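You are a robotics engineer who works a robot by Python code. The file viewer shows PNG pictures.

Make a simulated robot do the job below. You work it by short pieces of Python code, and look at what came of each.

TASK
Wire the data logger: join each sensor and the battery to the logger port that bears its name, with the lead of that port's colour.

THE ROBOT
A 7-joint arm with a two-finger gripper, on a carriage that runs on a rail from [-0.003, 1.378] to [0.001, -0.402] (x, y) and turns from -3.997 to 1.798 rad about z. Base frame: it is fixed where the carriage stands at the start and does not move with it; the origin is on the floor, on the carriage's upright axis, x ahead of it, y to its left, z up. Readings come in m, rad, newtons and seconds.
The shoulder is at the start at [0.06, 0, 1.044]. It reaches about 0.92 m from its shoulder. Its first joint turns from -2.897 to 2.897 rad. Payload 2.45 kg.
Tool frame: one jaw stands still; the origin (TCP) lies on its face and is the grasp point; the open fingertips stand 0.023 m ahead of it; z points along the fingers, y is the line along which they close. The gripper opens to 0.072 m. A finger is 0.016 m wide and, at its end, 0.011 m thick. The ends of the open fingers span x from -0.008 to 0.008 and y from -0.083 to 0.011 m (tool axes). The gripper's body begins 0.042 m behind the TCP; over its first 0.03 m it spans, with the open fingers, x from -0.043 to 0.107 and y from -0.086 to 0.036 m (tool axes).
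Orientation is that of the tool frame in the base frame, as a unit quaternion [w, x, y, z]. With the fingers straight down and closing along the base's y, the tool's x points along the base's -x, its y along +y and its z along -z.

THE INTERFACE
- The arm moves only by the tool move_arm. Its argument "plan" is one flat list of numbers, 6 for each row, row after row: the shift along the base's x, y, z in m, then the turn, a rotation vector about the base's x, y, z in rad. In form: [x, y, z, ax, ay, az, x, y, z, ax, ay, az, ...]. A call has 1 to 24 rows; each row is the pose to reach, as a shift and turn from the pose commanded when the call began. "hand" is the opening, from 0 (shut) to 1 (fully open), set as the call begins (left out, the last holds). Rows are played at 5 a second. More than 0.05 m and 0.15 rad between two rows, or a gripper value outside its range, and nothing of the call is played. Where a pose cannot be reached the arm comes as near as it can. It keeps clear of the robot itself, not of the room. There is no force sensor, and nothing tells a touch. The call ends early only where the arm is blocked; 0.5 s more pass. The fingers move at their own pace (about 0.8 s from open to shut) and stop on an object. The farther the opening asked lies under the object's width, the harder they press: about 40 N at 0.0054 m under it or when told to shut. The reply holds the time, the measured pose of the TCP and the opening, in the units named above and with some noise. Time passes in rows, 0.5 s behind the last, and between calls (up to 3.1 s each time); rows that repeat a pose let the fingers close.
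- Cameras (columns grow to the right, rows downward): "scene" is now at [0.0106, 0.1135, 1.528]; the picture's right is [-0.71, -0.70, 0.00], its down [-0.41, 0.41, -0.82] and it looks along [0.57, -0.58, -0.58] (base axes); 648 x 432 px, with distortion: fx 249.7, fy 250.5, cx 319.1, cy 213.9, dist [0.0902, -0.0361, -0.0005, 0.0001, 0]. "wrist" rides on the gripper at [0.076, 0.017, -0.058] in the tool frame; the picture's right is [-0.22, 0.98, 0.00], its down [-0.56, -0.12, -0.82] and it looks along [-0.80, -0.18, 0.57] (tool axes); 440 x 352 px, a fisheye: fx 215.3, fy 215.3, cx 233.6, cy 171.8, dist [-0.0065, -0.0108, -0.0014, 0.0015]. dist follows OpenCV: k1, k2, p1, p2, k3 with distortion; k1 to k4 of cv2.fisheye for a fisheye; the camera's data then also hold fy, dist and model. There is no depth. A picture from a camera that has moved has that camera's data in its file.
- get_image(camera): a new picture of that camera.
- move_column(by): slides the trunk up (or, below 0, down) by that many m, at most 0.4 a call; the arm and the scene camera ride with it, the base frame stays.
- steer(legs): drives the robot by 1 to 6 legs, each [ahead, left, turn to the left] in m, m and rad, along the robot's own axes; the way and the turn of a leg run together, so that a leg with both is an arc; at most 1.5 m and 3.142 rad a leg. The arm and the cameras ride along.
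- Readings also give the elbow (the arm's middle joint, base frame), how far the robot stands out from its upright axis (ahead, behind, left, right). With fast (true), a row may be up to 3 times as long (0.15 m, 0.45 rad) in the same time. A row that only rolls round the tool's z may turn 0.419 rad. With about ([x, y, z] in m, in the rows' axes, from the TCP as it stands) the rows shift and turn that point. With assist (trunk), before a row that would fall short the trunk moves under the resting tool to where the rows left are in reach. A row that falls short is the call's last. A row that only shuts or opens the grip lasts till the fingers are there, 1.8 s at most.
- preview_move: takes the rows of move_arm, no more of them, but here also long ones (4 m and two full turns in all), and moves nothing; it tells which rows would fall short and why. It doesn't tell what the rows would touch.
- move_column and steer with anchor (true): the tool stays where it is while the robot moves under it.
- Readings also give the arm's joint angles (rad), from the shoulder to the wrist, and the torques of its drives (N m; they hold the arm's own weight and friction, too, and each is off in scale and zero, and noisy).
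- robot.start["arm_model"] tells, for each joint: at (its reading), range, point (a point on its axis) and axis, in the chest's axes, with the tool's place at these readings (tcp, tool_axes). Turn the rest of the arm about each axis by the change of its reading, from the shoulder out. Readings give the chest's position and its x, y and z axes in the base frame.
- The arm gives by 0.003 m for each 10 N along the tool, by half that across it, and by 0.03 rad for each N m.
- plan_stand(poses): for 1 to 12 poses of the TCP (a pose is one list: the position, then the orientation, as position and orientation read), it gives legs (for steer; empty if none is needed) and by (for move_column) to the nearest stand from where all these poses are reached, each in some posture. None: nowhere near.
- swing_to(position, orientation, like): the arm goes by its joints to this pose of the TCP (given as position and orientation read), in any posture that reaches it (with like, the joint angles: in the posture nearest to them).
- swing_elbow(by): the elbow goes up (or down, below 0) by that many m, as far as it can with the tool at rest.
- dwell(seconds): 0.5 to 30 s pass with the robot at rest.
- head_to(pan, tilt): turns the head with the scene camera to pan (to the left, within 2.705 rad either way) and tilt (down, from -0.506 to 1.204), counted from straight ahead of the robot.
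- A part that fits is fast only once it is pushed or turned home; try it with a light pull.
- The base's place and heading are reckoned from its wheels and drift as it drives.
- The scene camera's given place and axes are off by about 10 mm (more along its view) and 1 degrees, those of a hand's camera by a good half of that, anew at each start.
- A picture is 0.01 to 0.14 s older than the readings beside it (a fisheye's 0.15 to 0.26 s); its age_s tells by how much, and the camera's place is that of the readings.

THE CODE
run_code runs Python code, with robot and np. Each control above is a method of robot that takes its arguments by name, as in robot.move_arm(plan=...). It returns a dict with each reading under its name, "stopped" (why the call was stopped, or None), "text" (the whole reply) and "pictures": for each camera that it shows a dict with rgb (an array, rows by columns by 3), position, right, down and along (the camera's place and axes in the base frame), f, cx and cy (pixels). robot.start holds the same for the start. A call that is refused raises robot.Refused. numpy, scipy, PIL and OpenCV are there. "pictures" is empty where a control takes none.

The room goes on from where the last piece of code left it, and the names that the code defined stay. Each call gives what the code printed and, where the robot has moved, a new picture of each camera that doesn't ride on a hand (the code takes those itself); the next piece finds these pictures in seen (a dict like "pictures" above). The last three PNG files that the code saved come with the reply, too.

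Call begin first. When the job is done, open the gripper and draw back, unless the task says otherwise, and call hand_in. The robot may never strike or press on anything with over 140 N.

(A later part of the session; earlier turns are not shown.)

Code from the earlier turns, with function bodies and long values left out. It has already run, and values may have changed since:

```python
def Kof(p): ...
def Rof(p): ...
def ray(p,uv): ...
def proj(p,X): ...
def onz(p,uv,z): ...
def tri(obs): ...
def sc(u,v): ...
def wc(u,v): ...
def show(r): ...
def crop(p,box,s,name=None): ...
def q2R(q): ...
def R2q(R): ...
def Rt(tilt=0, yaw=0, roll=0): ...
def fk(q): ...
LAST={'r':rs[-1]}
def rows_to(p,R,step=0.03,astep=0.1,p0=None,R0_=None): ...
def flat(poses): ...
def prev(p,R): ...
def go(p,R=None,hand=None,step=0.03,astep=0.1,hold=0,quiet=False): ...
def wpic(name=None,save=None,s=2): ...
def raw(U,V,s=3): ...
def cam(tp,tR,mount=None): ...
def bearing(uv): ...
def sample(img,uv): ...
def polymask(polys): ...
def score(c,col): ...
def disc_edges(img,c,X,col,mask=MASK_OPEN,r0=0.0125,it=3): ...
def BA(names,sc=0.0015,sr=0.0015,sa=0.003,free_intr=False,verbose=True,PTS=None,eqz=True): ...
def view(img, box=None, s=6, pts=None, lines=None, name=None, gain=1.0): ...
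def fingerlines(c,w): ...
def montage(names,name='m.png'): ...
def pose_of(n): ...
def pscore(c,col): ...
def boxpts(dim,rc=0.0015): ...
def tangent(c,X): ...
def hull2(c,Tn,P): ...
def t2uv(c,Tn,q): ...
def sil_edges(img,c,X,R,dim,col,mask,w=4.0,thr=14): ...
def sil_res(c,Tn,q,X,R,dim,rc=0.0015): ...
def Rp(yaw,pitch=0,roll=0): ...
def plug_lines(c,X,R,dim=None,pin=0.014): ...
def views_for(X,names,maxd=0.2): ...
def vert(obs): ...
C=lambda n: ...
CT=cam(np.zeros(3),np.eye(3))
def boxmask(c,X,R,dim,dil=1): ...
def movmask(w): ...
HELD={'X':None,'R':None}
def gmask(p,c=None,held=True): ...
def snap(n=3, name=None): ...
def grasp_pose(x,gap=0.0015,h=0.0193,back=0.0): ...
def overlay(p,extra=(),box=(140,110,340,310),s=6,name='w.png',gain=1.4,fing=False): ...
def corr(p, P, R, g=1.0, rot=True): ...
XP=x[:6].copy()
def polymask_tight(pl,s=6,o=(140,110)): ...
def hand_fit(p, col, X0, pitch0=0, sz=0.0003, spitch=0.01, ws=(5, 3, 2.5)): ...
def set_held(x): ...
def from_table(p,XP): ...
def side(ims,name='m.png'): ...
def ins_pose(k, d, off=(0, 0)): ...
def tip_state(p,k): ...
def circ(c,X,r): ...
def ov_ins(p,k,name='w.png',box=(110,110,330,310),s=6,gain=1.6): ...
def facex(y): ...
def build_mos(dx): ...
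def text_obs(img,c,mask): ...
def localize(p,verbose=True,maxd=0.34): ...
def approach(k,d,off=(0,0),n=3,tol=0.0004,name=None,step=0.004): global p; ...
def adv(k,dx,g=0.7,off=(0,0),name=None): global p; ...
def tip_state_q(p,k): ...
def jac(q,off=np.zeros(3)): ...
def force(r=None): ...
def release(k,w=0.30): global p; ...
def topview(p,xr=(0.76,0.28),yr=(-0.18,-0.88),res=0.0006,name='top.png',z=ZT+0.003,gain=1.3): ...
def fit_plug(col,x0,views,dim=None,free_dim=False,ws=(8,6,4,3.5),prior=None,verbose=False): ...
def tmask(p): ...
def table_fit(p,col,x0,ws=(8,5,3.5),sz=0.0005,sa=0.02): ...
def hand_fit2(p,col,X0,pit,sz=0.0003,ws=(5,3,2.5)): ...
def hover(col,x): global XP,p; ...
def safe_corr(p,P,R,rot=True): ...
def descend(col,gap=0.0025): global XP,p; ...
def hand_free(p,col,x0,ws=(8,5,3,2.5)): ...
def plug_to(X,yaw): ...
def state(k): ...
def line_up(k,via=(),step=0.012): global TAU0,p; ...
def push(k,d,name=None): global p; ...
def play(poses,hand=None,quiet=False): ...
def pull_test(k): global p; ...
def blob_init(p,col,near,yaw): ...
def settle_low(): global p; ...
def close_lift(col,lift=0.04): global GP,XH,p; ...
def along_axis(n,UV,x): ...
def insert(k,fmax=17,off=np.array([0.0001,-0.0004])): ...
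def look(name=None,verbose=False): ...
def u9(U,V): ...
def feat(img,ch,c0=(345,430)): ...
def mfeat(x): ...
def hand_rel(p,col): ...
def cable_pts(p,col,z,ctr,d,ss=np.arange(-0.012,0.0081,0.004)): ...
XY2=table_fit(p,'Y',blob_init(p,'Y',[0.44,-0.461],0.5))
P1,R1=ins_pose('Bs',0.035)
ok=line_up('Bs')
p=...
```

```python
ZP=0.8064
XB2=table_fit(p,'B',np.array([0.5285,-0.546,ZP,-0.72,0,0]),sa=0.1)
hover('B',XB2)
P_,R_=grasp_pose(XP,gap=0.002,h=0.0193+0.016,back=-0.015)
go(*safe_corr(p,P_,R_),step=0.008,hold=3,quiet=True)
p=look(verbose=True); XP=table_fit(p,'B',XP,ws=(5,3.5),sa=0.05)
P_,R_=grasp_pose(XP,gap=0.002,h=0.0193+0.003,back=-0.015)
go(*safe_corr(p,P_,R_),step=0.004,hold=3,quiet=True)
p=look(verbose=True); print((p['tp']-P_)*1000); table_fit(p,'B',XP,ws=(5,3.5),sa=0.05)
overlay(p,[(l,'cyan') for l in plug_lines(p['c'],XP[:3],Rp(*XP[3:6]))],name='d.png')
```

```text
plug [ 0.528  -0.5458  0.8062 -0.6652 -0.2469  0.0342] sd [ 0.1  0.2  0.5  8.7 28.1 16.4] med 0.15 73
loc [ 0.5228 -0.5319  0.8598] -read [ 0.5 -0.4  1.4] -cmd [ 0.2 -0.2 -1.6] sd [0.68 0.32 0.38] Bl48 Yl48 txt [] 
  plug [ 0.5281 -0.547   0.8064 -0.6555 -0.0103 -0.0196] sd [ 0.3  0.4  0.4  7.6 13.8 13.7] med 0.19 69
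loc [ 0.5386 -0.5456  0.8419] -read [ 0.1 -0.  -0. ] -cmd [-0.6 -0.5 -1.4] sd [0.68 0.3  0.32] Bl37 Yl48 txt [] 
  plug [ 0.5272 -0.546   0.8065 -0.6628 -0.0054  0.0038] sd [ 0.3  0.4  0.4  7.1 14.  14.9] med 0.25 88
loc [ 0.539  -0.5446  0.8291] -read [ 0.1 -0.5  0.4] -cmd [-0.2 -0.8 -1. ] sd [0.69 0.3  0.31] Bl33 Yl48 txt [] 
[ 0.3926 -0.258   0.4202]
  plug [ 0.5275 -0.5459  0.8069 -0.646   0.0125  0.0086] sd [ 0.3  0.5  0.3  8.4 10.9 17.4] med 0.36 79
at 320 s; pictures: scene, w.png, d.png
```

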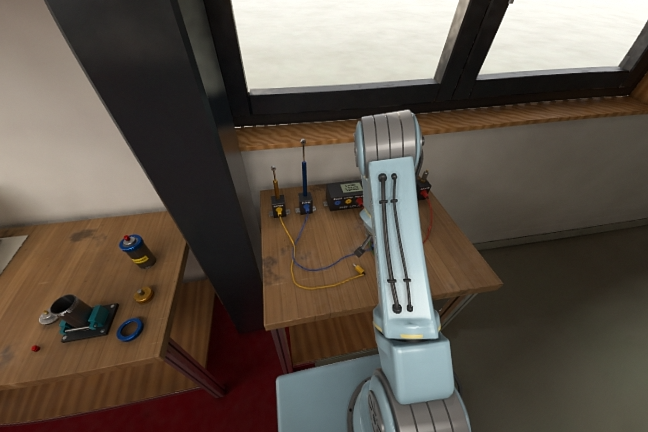

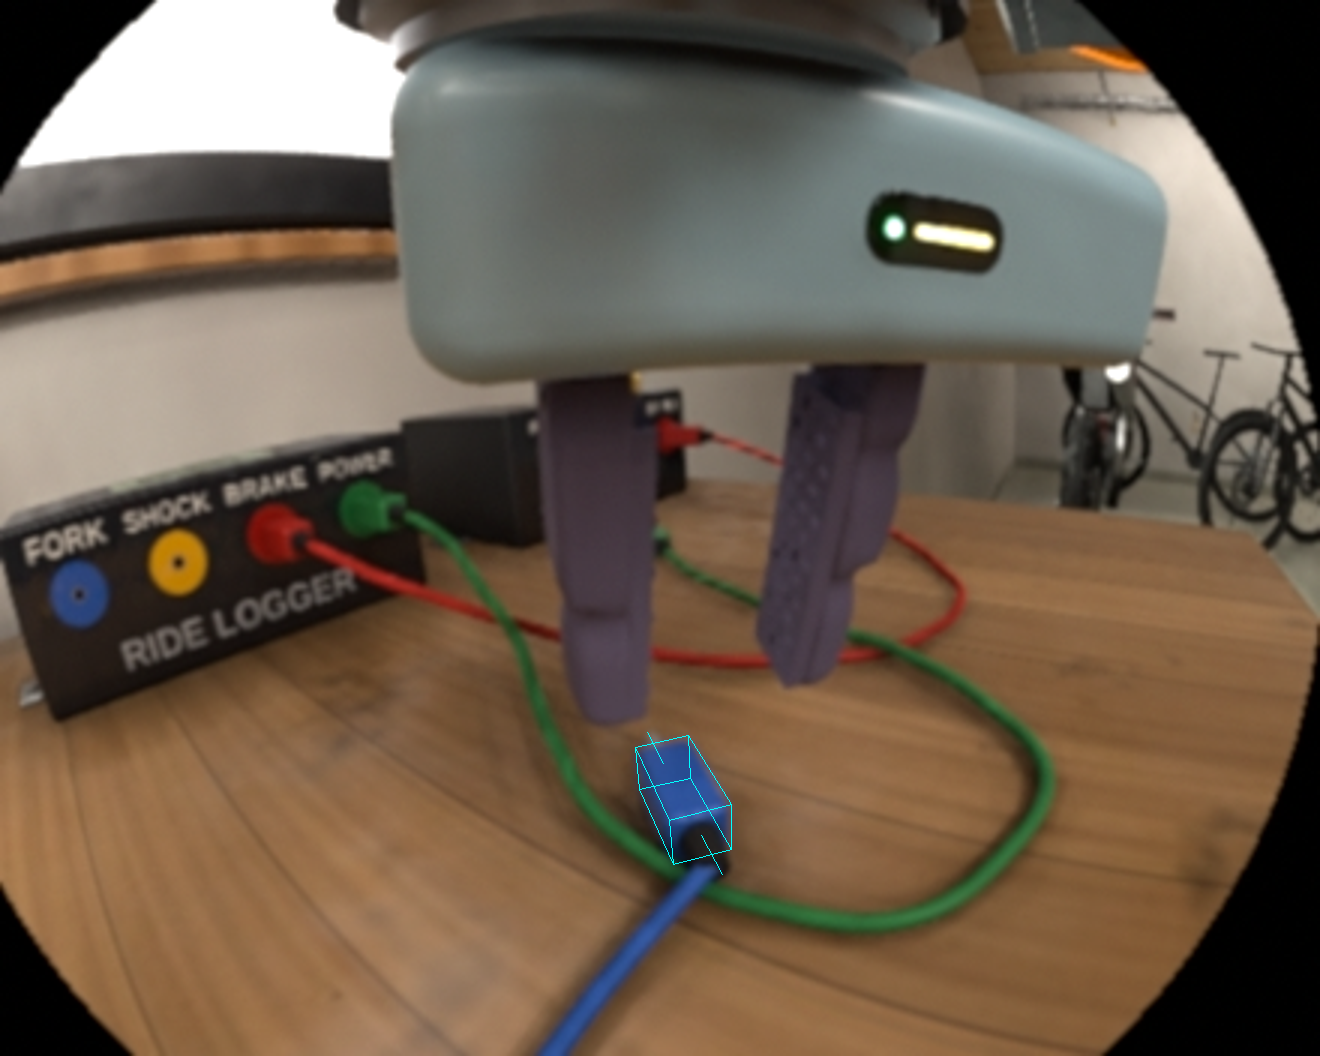

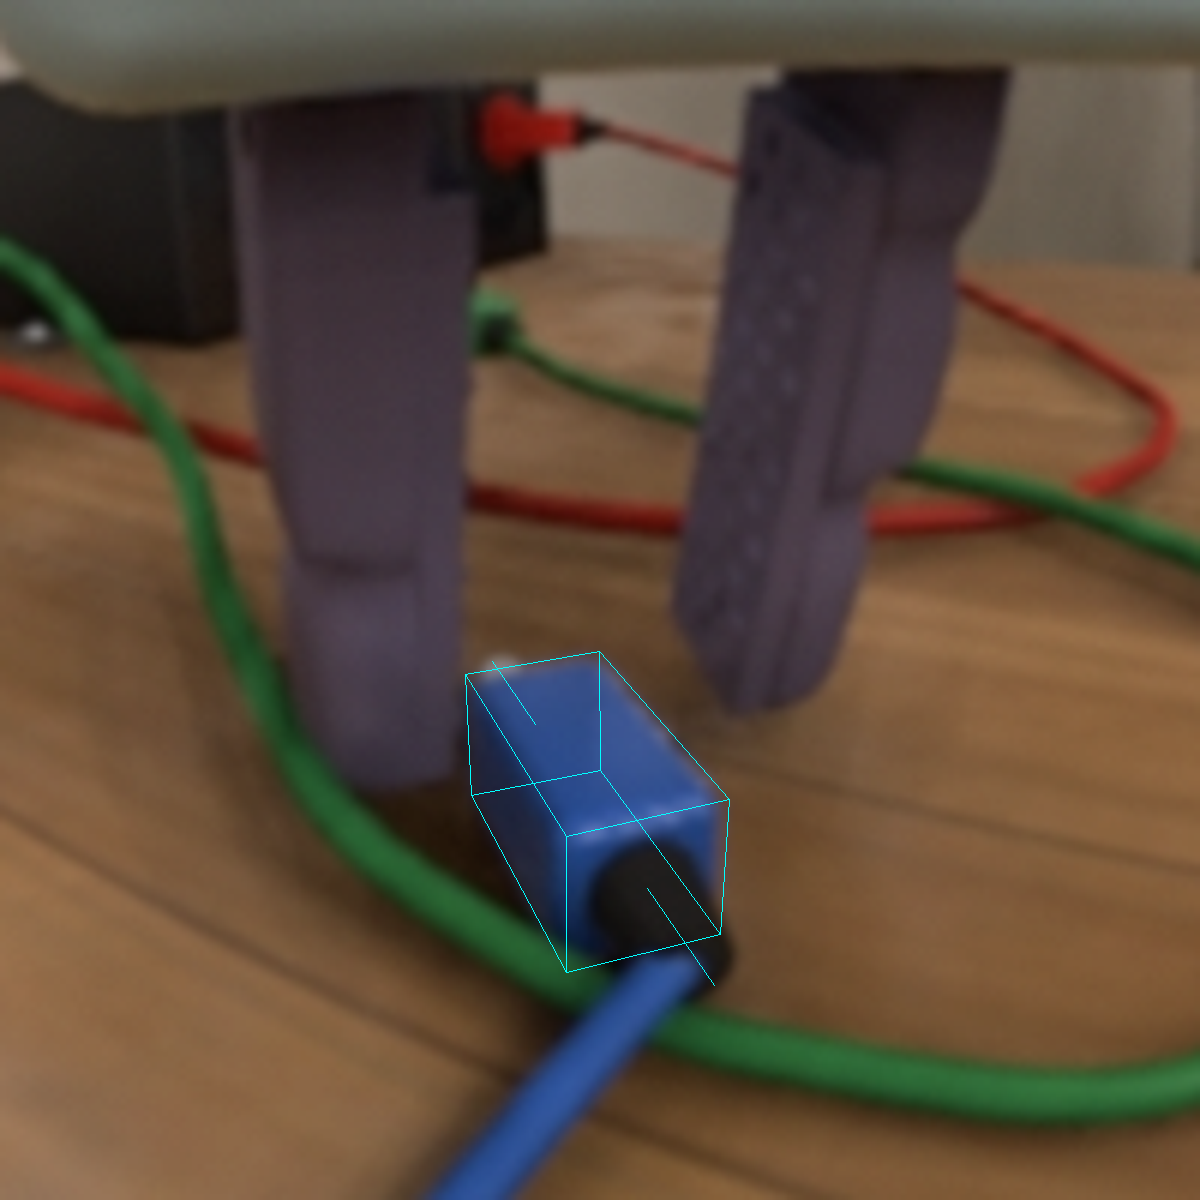

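```python
P_,R_=grasp_pose(XP,gap=0.0018,h=0.0193+0.0005,back=-0.015)
go(*safe_corr(p,P_,R_,rot=False),step=0.002,hold=2,quiet=True); p=look(); print((p['tp']-P_)*1000)
P_,R_=grasp_pose(XP,gap=0.0018,h=0.0193+0.0005,back=0.0)
go(*safe_corr(p,P_,R_,rot=False),step=0.002,hold=3,quiet=True); p=look(); print((p['tp']-P_)*1000,LAST['r']['joint torques'])
x=table_fit(p,'B',XP,ws=(6,4,3),sa=0.05); XP=x
overlay(p,[(l,'cyan') for l in plug_lines(p['c'],XP[:3],Rp(*XP[3:6]))],name='d.png')
```

```text
[0.2502 0.595  0.4094]
[ 0.2285 -0.4014  0.8219] [0.41, -18.61, -0.24, -4.33, 0.15, -0.03, -0.05]
  plug [ 0.5247 -0.5434  0.8075 -0.7721 -0.0064  0.0449] sd [ 0.4  0.6  0.4  8.5 12.7 18.6] med 0.23 56
at 323 s; pictures: scene, d.png
```

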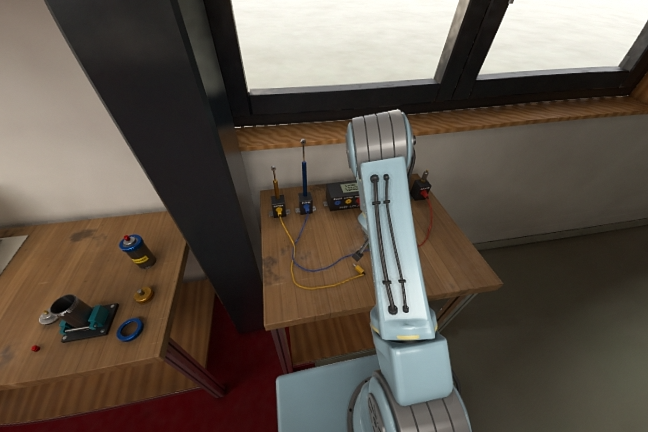

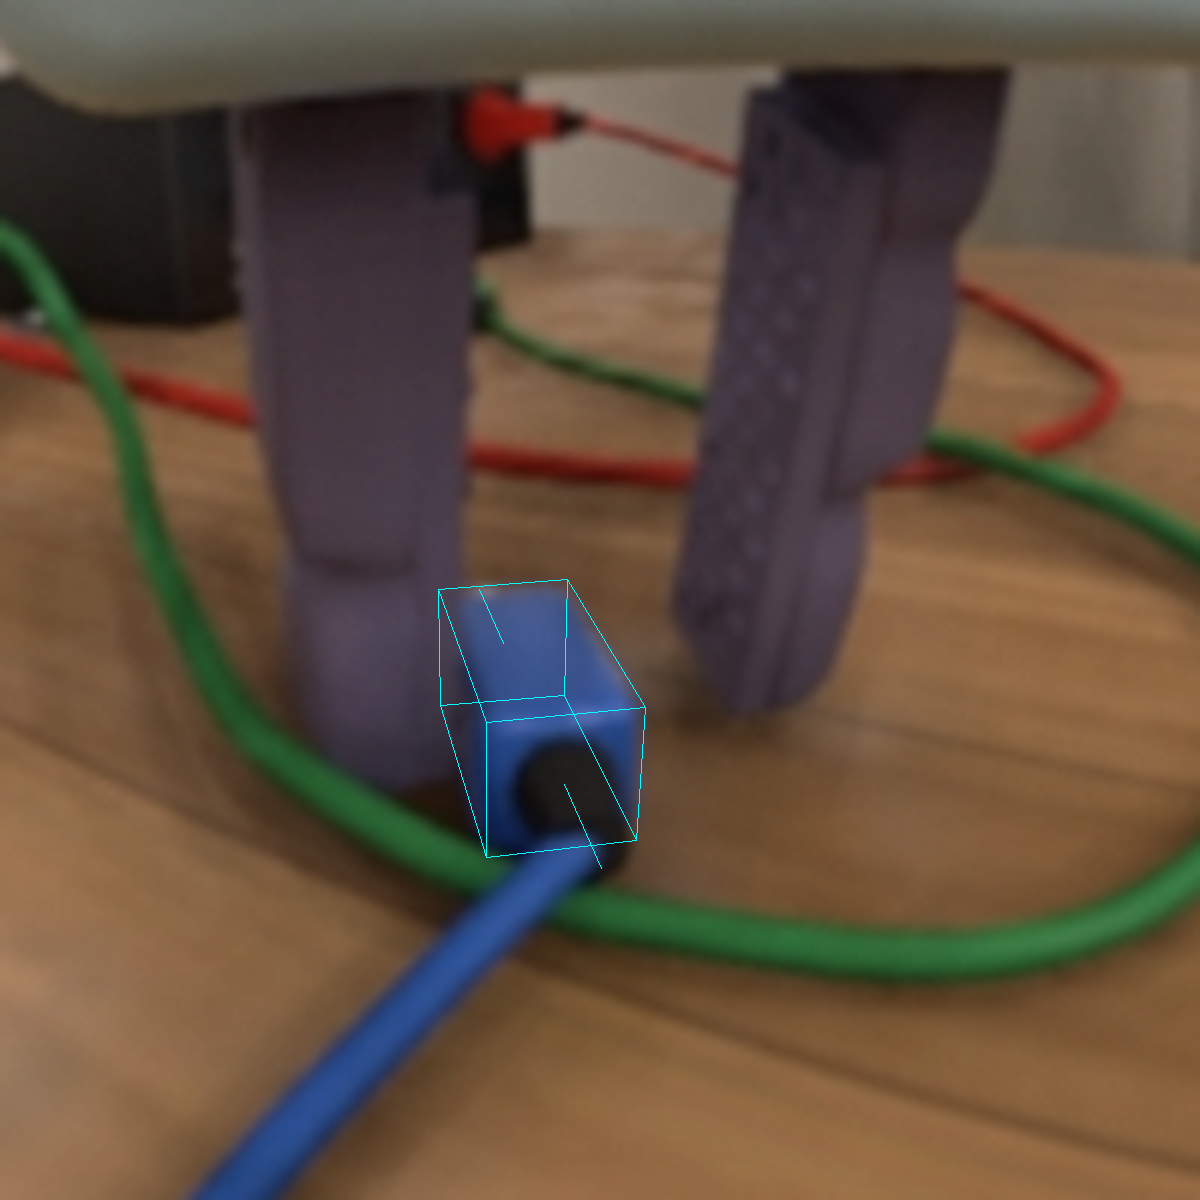

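```python
XP[:3]=onz(p['c'],proj(p['c'],XP[:3]),ZP+0.0005); XP[3]=-0.6628; XP[4:]=0; print(XP)
close_lift('B',lift=0.045)
hand_rel(p,'B')
```

```text
[ 0.5254 -0.5444  0.8069 -0.6628  0.      0.    ]
  err [ 0.5 -1.  -0.7]
  err [-0.8  0.6 -1.2]
  err [-1.1  0.6 -1.2]
  err [0.8 0.4 1.8]
  err [ 0.2 -0.5  0.8]
  err [-0.2  0.2 -1.3]
  width 0.0115 [0.36, -18.58, -0.27, -4.09, 0.16, -0.02, -0.05]
loc [ 0.5246 -0.5341  0.8253] -read [ 0.6 -1.   0.3] -cmd [-0.3 -0.2 -0.7] sd [0.69 0.34 0.32] Bl48 Yl48 txt [] 
  from table [  7.06  -6.   -18.98] -0.003 w 0.0115
  hand fit mm [  3.03  -5.9  -17.61] ypr [ 0.002 -0.004 -0.   ] med 0.23 55
  free fit mm [  2.17  -5.56 -17.09] ypr [ 0.007  0.005 -0.012] sd [ 0.5  0.2  0.3  7.1 10.8 14.6] med 0.23 52
  free fit mm [  2.39  -5.66 -17.2 ] ypr [ 0.007  0.006 -0.019] sd [ 0.4  0.2  0.2  7.1 10.6 13.7] med 0.16 53
  free fit mm [  3.05  -5.88 -17.42] ypr [ 0.01   0.012 -0.027] sd [ 0.4  0.2  0.2  7.1 10.6 13.8] med 0.19 55
  w 0.0115
  rel [362.  436.   82.2] [128. 127. 127. 124.] -> [  4.33  -5.8  -17.38] pitch 0.024 tip z -18.05
at 334 s; pictures: scene, g.png
```

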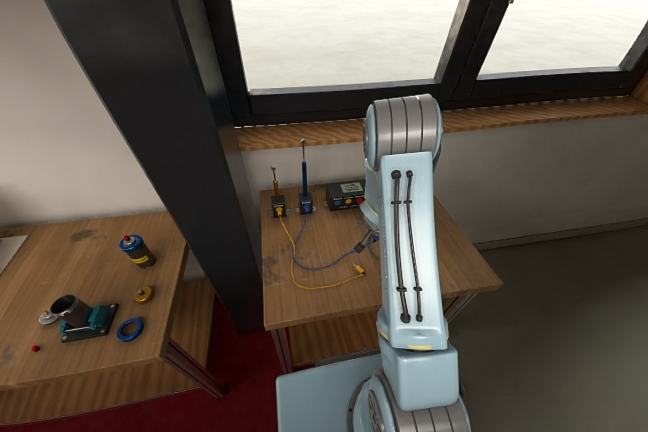

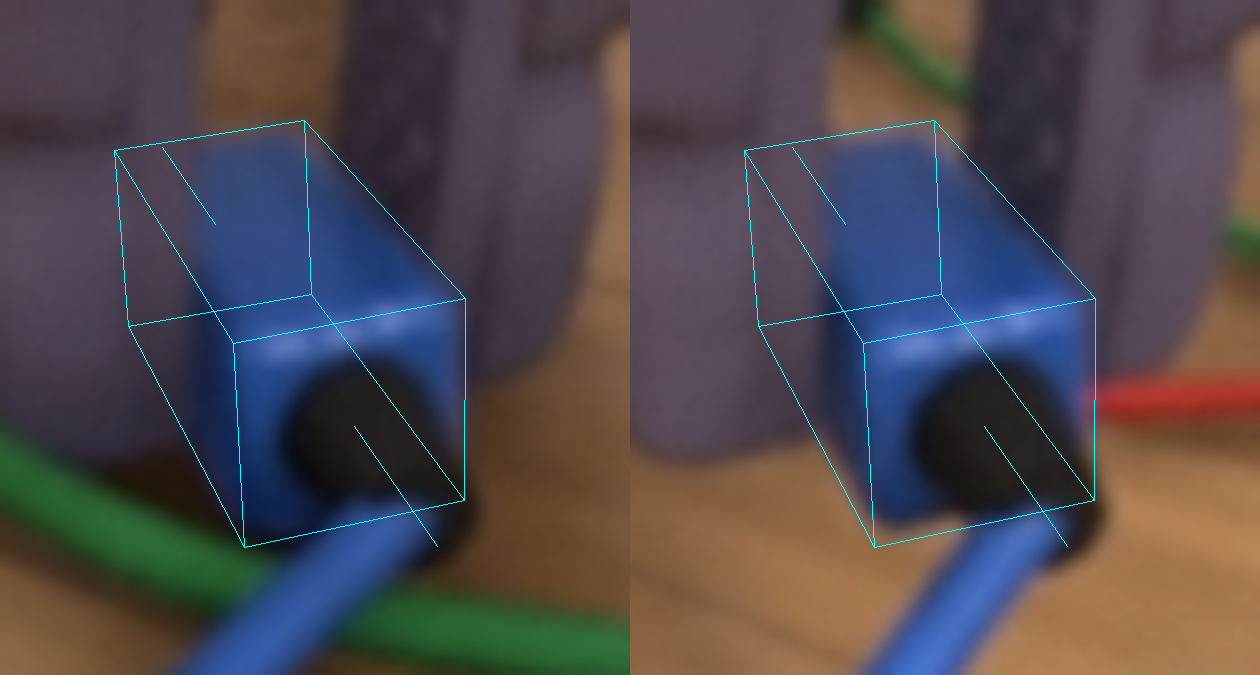

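```python
set_held(np.array([0.0036,-0.0058,-0.01755,0,0.007,0]))
P1,R1=ins_pose('Bl',0.04); P1[2]+=0.005; print(prev(P1,R1))
go(P1,R1,step=0.01,astep=0.06,hold=3); p=look(); hand_rel(p,'B')
ok=line_up('Bl')
if ok: print(insert('Bl',off=np.array([0,0.])))
```

```text
every row is in reach
pos [0.6492, -0.449, 0.8668] err mm [-0.6 -0.5 -1.1] ang [-0.002 -0.004 -0.002] w 0.0115 q [0.325, 0.852, 0.321, 1.763, -0.873, 0.309, 0.517]
  rel [359.9 438.6  83.5] [133. 129. 126. 125.] -> [  4.73  -5.8  -17.7 ] pitch 0.021 tip z -18.27
loc [ 0.6713 -0.4496  0.8618] -read [0.1 0.  0.3] -cmd [-0.5 -1.1 -1.1] sd [0.08 0.12 0.09]  txt [1, 2, 4, 5, 9, 10] [ 0.1 -0.1 -0.2  0.2 -1.4 -0.3  0.5  0.4  0.2 -0.   0.7 -0.2]
tip [-18.45  -1.26  -0.96] lag [0.5 1.1 1.1] ypr [-0.004 -0.003 -0.003] w 0.0115
  free fit mm [  2.82  -5.63 -17.34] ypr [ 0.003 -0.011 -0.022] sd [ 0.5  0.2  0.3  7.  10.9 13.9] med 0.2 55
tip [-6.29  0.15 -0.33] lag [-0.3  1.1  1.2] ypr [ 0.004  0.006 -0.001] w 0.0115
tip [-2.01  0.48  0.32] lag [-0.3  0.5  0.9] ypr [-0.005 -0.001  0.006] w 0.0115
tip [-1.98 -0.58 -0.38] lag [-0.4  1.3  1.3] ypr [-0.001  0.001  0.003] w 0.0115
tip [-2.84  0.86 -0.24] lag [0.5 0.3 1.4] ypr [-0.001  0.001  0.004] w 0.0115
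tip [-2.84  0.71 -0.34] lag [ 1.1 -0.2  1.6] ypr [-0.     0.001  0.004] w 0.0115
tip [-2.02 -0.64  0.54] lag [1.  0.6 1. ] ypr [-0.001  0.001  0.003] w 0.0115
loc [ 0.6878 -0.4491  0.8635] -read [ 0.9 -0.2 -0. ] -cmd [-1.  -0.6 -1. ] sd [0.07 0.09 0.07]  txt [1, 2, 3, 4, 5, 8, 9, 10] [ 0.3 -0.5 -0.2  0.4 -0.6 -0.5 -0.9 -0.2  0.5  0.8  0.4 -0.   0.2  0.2  0.3 -0. ]
tip [0.58 0.25 0.41] lag [0.1 0.1 0.8] F [ 0.4 -0.1  0.1] ypr [-0.001  0.001  0.004] w 0.0115
tip [1.24 0.53 0.63] lag [ 1.3 -0.2  0.5] F [1.3 1.1 0.8] ypr [-0.002  0.002  0.003] w 0.0115
tip [3.1  0.11 0.24] lag [1.2 0.2 0.9] F [ 2.8 -0.1  0.4] ypr [-0.001  0.002  0.004] w 0.0115
tip [6.15 0.14 0.26] lag [-0.   0.2  0.9] F [3.1 1.2 0.6] ypr [-0.002  0.002  0.003] w 0.0115
tip [7.06 0.13 0.27] lag [0.8 0.2 0.9] F [4.2 0.  0.8] ypr [-0.001  0.003  0.003] w 0.0115
tip [7.51 0.11 0.26] lag [2.2 0.2 0.9] F [6.1 1.7 0.3] ypr [-0.003  0.004  0.003] w 0.0115
tip [8.37 0.18 0.26] lag [ 3.  -0.   0.8] F [ 9.1  2.8 -0.1] ypr [-0.006  0.008  0.001] w 0.0115
tip [9.29 0.13 0.28] lag [3.9 0.1 0.6] F [11.   0.1  0.7] ypr [-0.005  0.01   0.003] w 0.0115
tip [11.59  0.14  0.26] lag [3.4 0.1 0.7] F [8.4 0.8 0.7] ypr [-0.004  0.009  0.004] w 0.0115
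tip [13.49  0.1   0.23] lag [3.3 0.2 0.7] F [10.5  0.2  0.7] ypr [-0.003  0.01   0.003] w 0.0115
tip [13.49  0.08  0.23] lag [4.5 0.2 0.7] F [13.2  0.3 -0.1] ypr [-0.003  0.012  0.004] w 0.0115
tip [13.5   0.08  0.21] lag [5.8 0.2 0.6] F [16.2  1.8 -0.3] ypr [-0.005  0.014  0.003] w 0.0115
tip [13.5   0.07  0.19] lag [7.  0.1 0.6] F [19.   1.5 -0.5] ypr [-0.006  0.016  0.003] w 0.0115
True
at 355 s; pictures: scene, w.png
```

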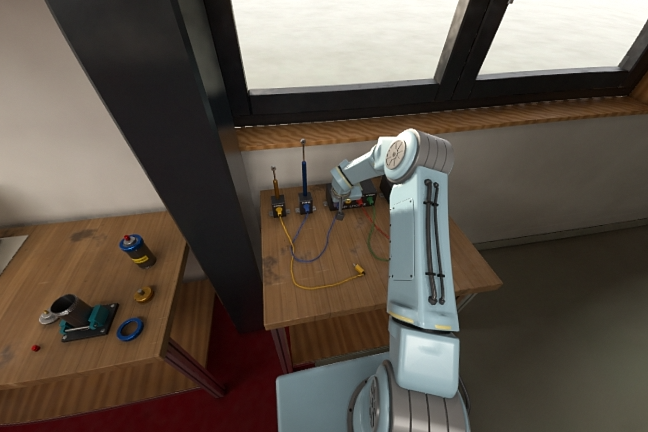

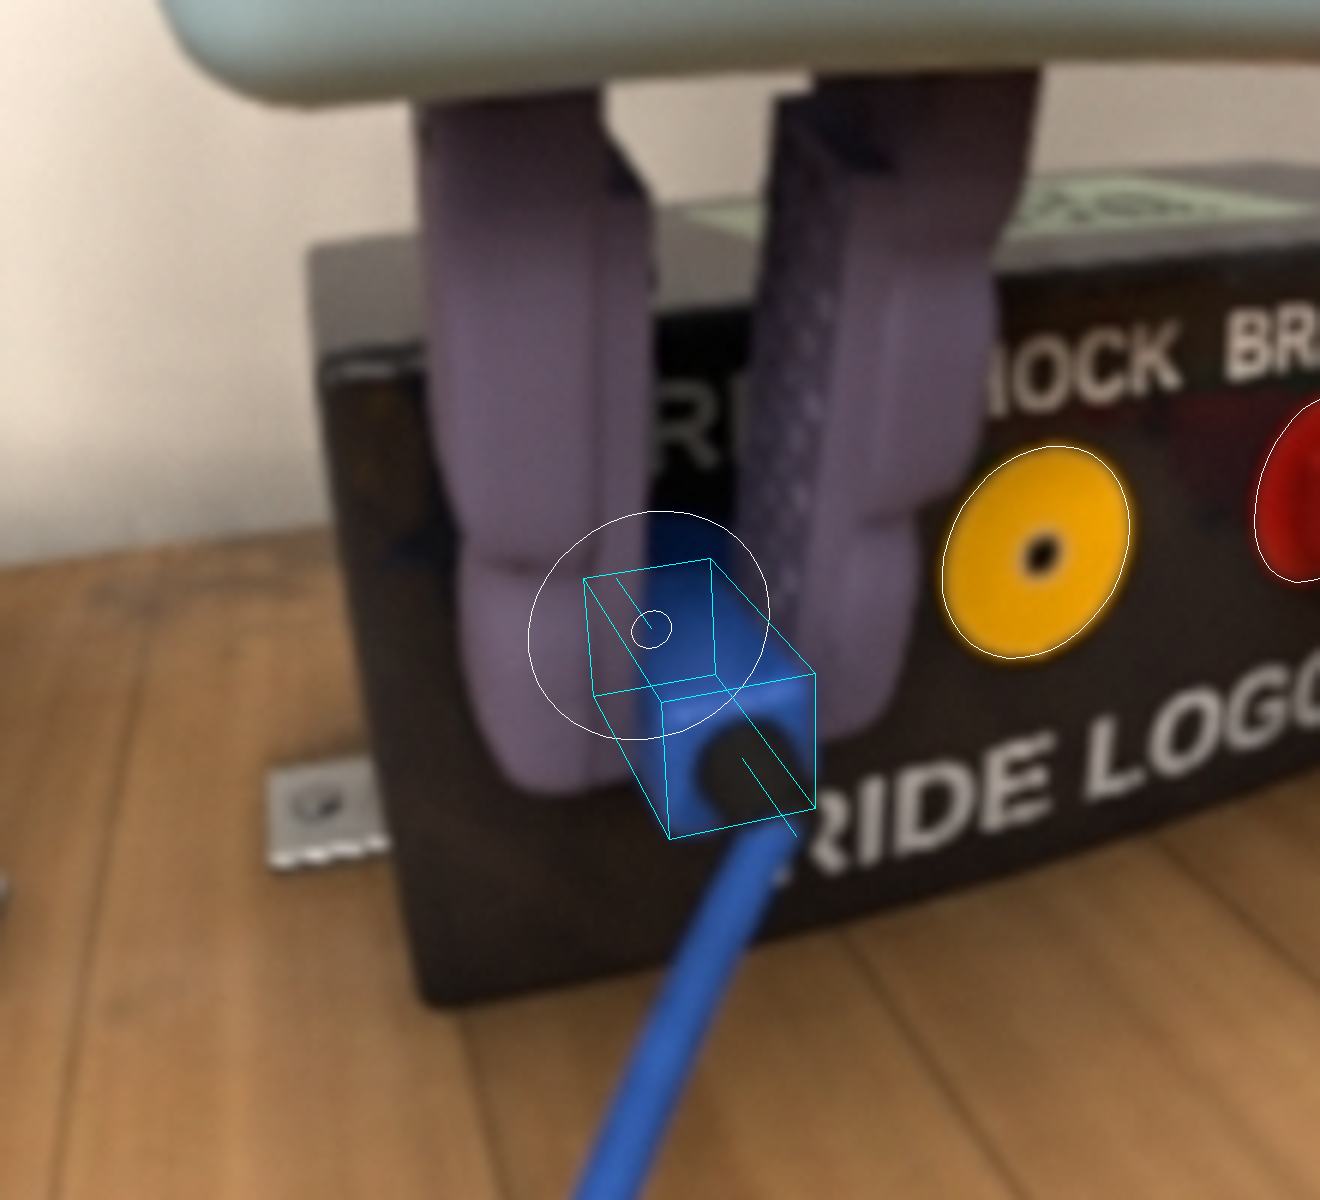

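```python
if pull_test('Bl'):
    release('Bl')
    go([0.60,-0.45,0.92],Rt(10,0),step=0.02,quiet=True)
    go([0.46,-0.49,0.91],Rt(-5,15),step=0.02,hold=3,hand=0.35)
    ZP=0.8058
    p=look(verbose=True); XY2=table_fit(p,'Y',blob_init(p,'Y',XY2,0.54))
    view(p['rgb'],None,3,name='w.png',gain=1.1,lines=[(l,'cyan') for l in plug_lines(p['c'],XY2[:3],Rp(*XY2[3:6]))])
    for h in (0.055,0.0193): print(prev(*grasp_pose(XY2,h=h,back=0.006)))
```

```text
tip [13.5   0.12  0.26] lag [2.2 0.2 0.8] F [ 6.7  1.5 -0.9] ypr [-0.003  0.005  0.002] w 0.0115
tip [13.48  0.14  0.3 ] lag [1.1 0.2 0.9] F [ 1.3  0.3 -1.7] ypr [-0.001  0.001  0.003] w 0.0115
tip [13.46  0.11  0.31] lag [0.  0.3 1. ] F [-1.2  0.3 -2. ] ypr [-0.    -0.003  0.003] w 0.0115
tip [13.42  0.1   0.32] lag [-1.1  0.3  1.1] F [-3.7  0.6 -1.4] ypr [ 0.    -0.006  0.003] w 0.0115
held the pull: True
tip [13.44  0.11  0.26] lag [2.2 0.2 0.9] F [ 5.6  1.7 -1.9] ypr [-0.003  0.004  0.002] w 0.0115
pos [0.4579, -0.4903, 0.9084] err mm [-2.1 -0.3 -1.6] ang [ 0.002 -0.002 -0.003] w 0.0249 q [0.658, 0.634, 0.567, 2.138, -0.829, 0.731, -0.059]
loc [ 0.4581 -0.4904  0.9091] -read [ 0.2 -0.1  0.7] -cmd [-1.9 -0.4 -0.9] sd [0.72 0.63 0.61] Gs19 txt [] 
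  plug [ 0.4403 -0.4603  0.8049  0.5664 -0.0073 -0.0043] sd [ 0.2  0.1  0.5 11.1 19.8 18. ] med 0.46 67
every row is in reach
every row is in reach
at 367 s; pictures: scene, w.png
```

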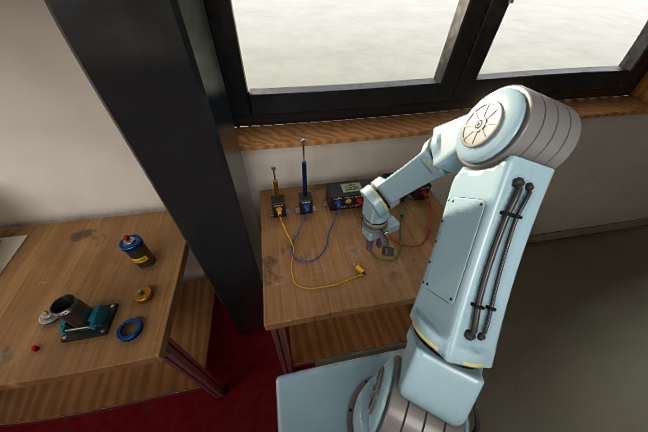

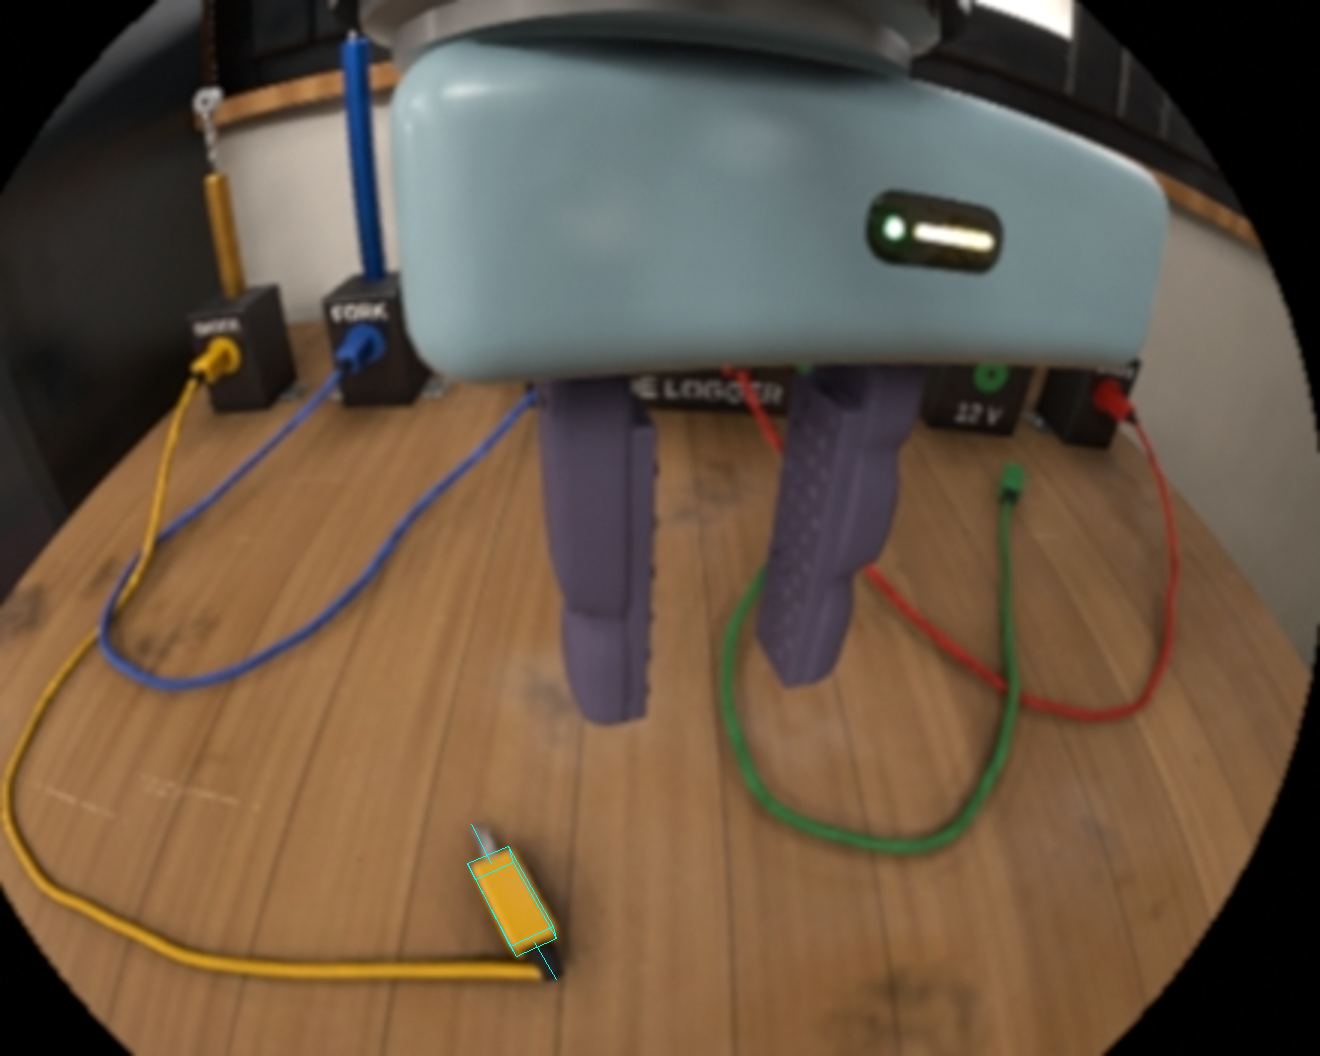

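```python
ZP=0.8061
hover('Y',XY2); descend('Y'); print(LAST['r']['joint angles'],LAST['r']['elbow'])
```

```text
loc [ 0.4231 -0.461   0.8607] -read [-0.  -0.4  0.2] -cmd [-2.1 -0.2 -0.4] sd [0.74 0.61 0.54] Gs48 txt [] 
  plug [ 0.4401 -0.4621  0.806   0.5502 -0.0389 -0.0357] sd [ 0.6  0.2  0.4  8.1 16.  13.7] med 0.28 67
loc [ 0.4293 -0.4583  0.8421] -read [ 0.2  0.3 -0.5] -cmd [-2.3 -0.2 -1.7] sd [0.75 0.61 0.55] Gs48 txt [] 
  plug [ 0.4383 -0.4627  0.8064  0.5657 -0.0504 -0.0477] sd [ 0.6  0.2  0.4  8.2 13.8 14.7] med 0.31 68
loc [ 0.4296 -0.4595  0.8297] -read [ 0.1  0.1 -0.1] -cmd [-0.3 -0.7 -1.3] sd [0.74 0.6  0.52] Gs48 txt [] 
  plug [ 0.4392 -0.4628  0.8065  0.5773 -0.0516 -0.0354] sd [ 0.7  0.2  0.4 10.3 11.8 16.5] med 0.29 52
  err [ 2.  -0.4  0.3]
[0.258, 0.719, -0.047, 2.438, -0.763, -0.442, 0.134] [0.3451, -0.4746, 1.328]
at 371 s; pictures: scene, w.png, d.png
```

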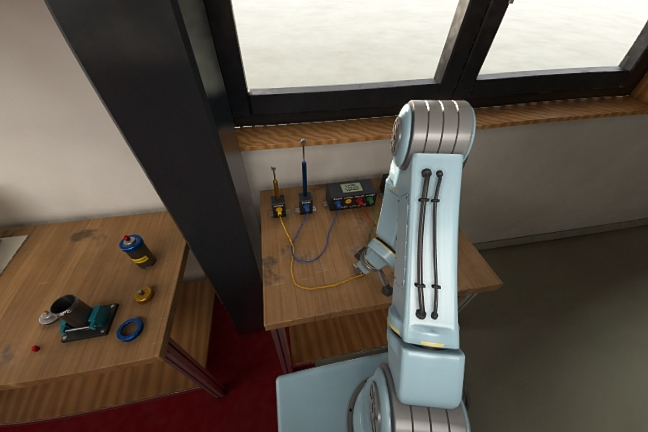

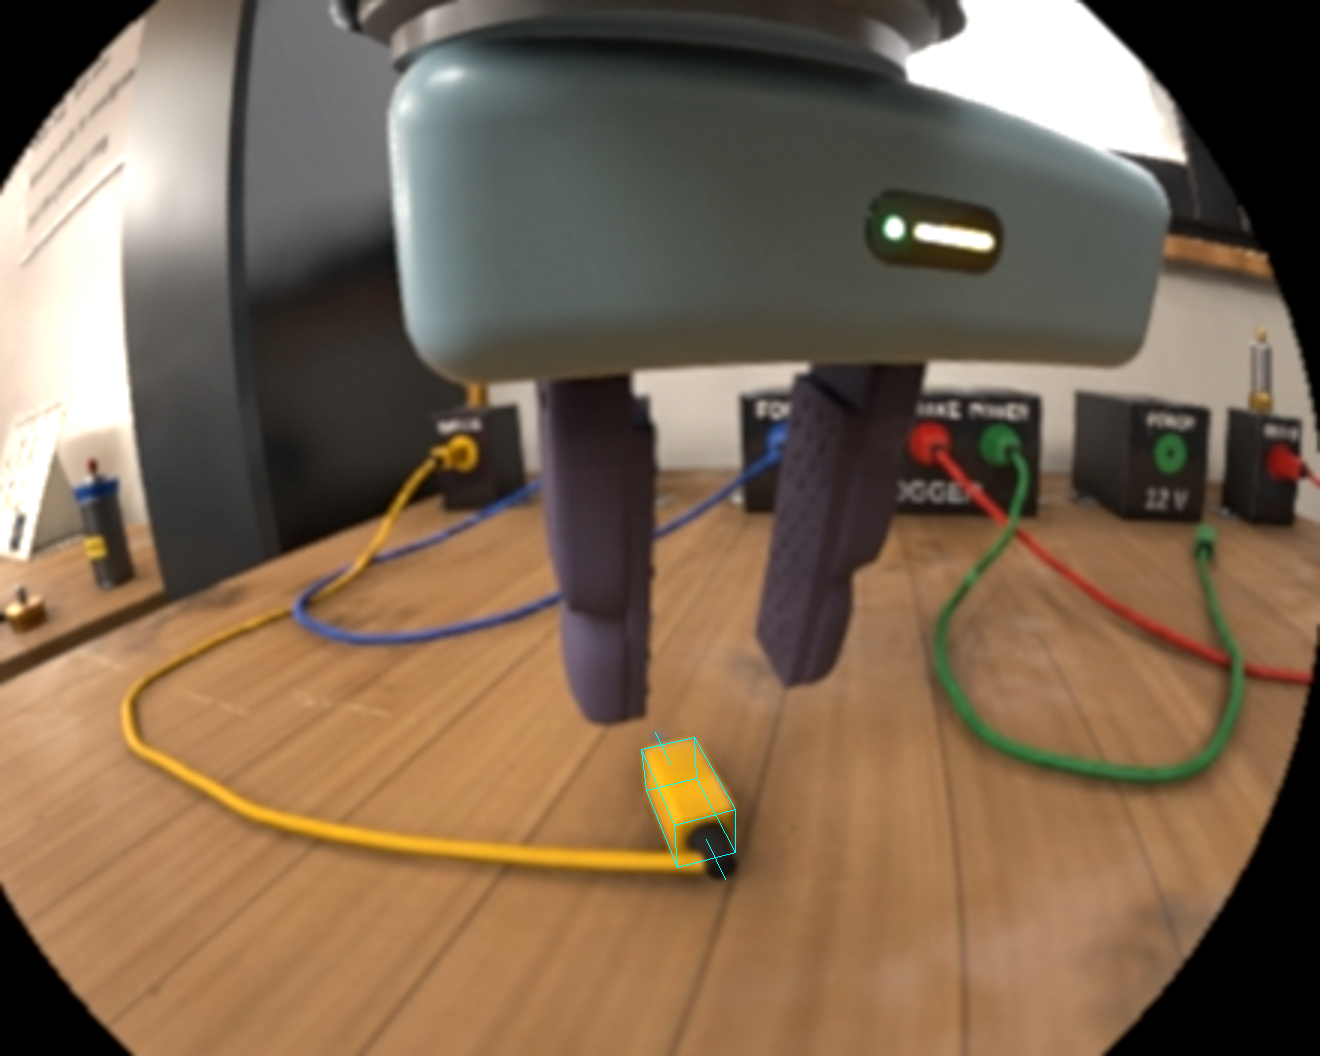

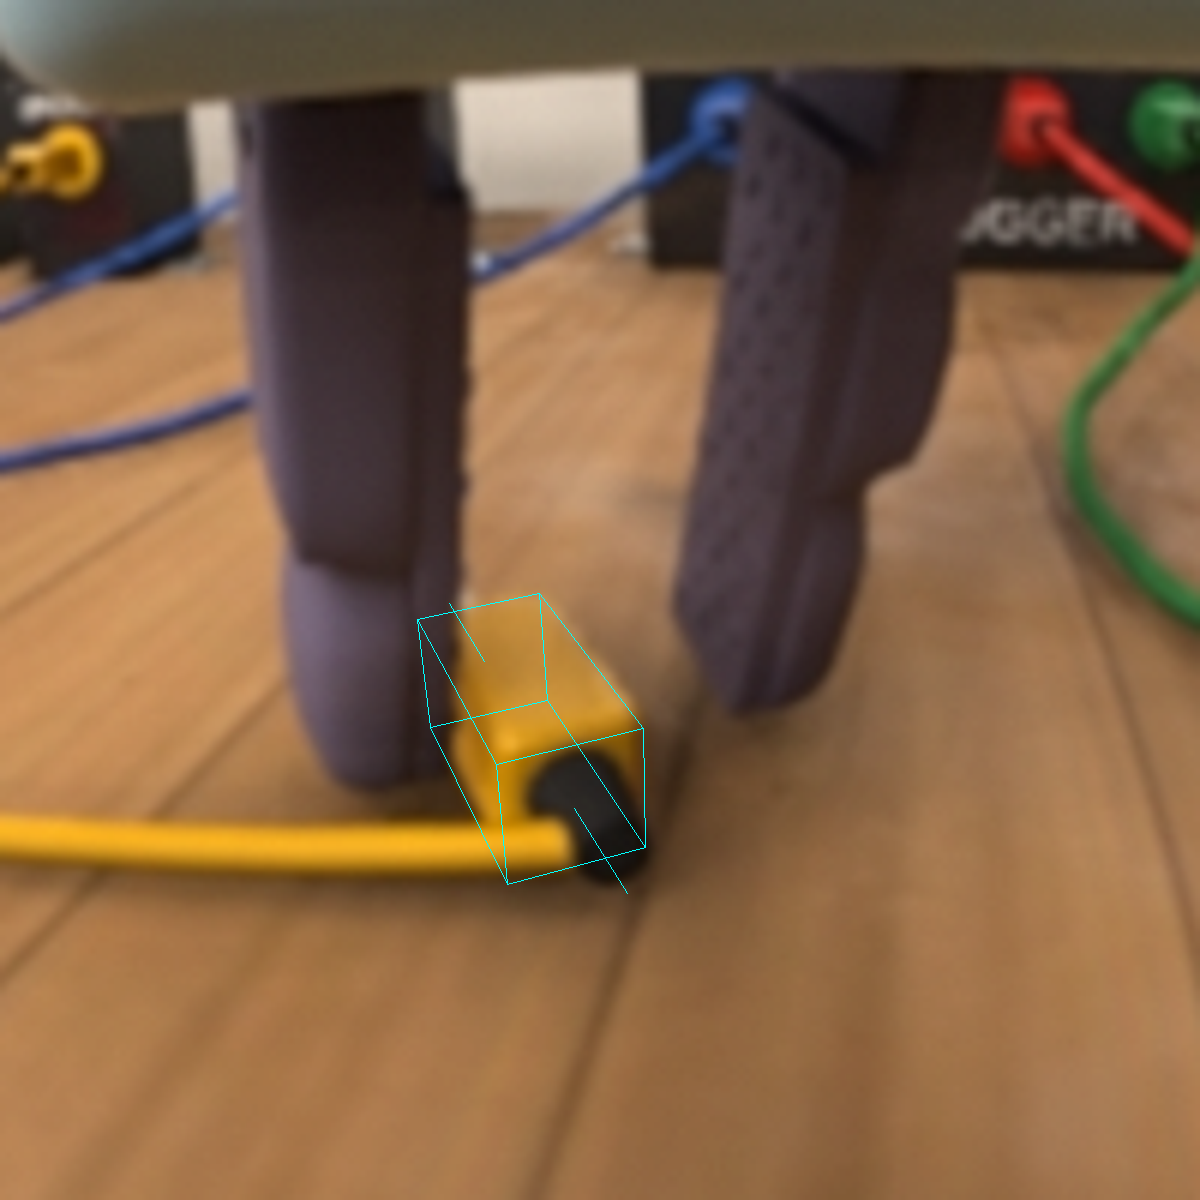

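```python
XP[3]=0.56; XP[4:]=0
close_lift('Y',lift=0.045)
set_held(np.array([0.007,-0.0058,-0.0186,0,0,0]))
P1,R1=ins_pose('Yl',0.04); P1[2]+=0.004; print(prev(P1,R1))
go(P1,R1,step=0.01,astep=0.06,hold=3)
p=look(verbose=True); xf=hand_free(p,'Y',HELD['x'],ws=(5,3,2.5)); xrel=hand_rel(p,'Y')
view(p['rgb'],None,3,name='w.png',gain=1.1)
view(p['rgb'],(195,190,265,265),9,lines=[(l,'cyan') for l in plug_lines(CT,HELD['X'],HELD['R'])],gain=1.2,name='g2.png')
```

```text
err [0.1 1.3 2.2]
  err [-0.  -0.8  1.3]
  err [-0.2 -0.3 -0.4]
  width 0.0113 [0.46, -16.42, 1.2, -2.71, 0.22, -0.33, -0.04]
loc [ 0.4284 -0.4609  0.8248] -read [0.4 0.4 0.3] -cmd [-0.7 -1.  -1. ] sd [0.77 0.63 0.53] Gs48 txt [] 
  from table [  7.76  -6.   -18.7 ] -0.002 w 0.0113
  hand fit mm [  5.5   -5.42 -17.97] ypr [ 0.001 -0.01  -0.001] med 0.28 46
  free fit mm [  5.75  -5.42 -17.95] ypr [ 0.014 -0.031 -0.013] sd [ 0.5  0.2  0.3  7.6 12.3 17.7] med 0.3 43
  free fit mm [  5.07  -5.39 -17.89] ypr [ 0.017 -0.037 -0.026] sd [ 0.5  0.2  0.3  7.8 12.9 17.8] med 0.35 44
  free fit mm [  4.17  -5.61 -18.46] ypr [ 0.011 -0.137 -0.055] sd [ 0.5  0.2  0.3  8.2 15.6 16. ] med 0.61 57
  w 0.0113
every row is in reach
pos [0.646, -0.4923, 0.867] err mm [-0.7  0.2 -0.9] ang [ 0.002 -0.003  0.   ] w 0.0113 q [0.452, 0.871, 0.393, 1.744, -0.878, 0.349, 0.4]
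loc [ 0.6467 -0.4921  0.8659] -read [ 0.7  0.2 -1.1] -cmd [-0.   0.4 -2. ] sd [0.19 0.14 0.14]  txt [2, 3, 5, 8, 10] [ 0.4  0.2 -1.2  0.1 -0.   0.7 -0.  -0.7  0.6 -0. ]
  free fit mm [  6.77  -5.77 -18.3 ] ypr [ 0.016  0.032 -0.033] sd [ 0.6  0.2  0.3  7.7 12.6 17.2] med 0.22 40
  rel [340.9 414.2  81.4] [110. 108. 105. 102.] -> [  7.67  -5.7  -17.54] pitch 0.006 tip z -17.72
at 386 s; pictures: scene, g.png, w.png, g2.png
```

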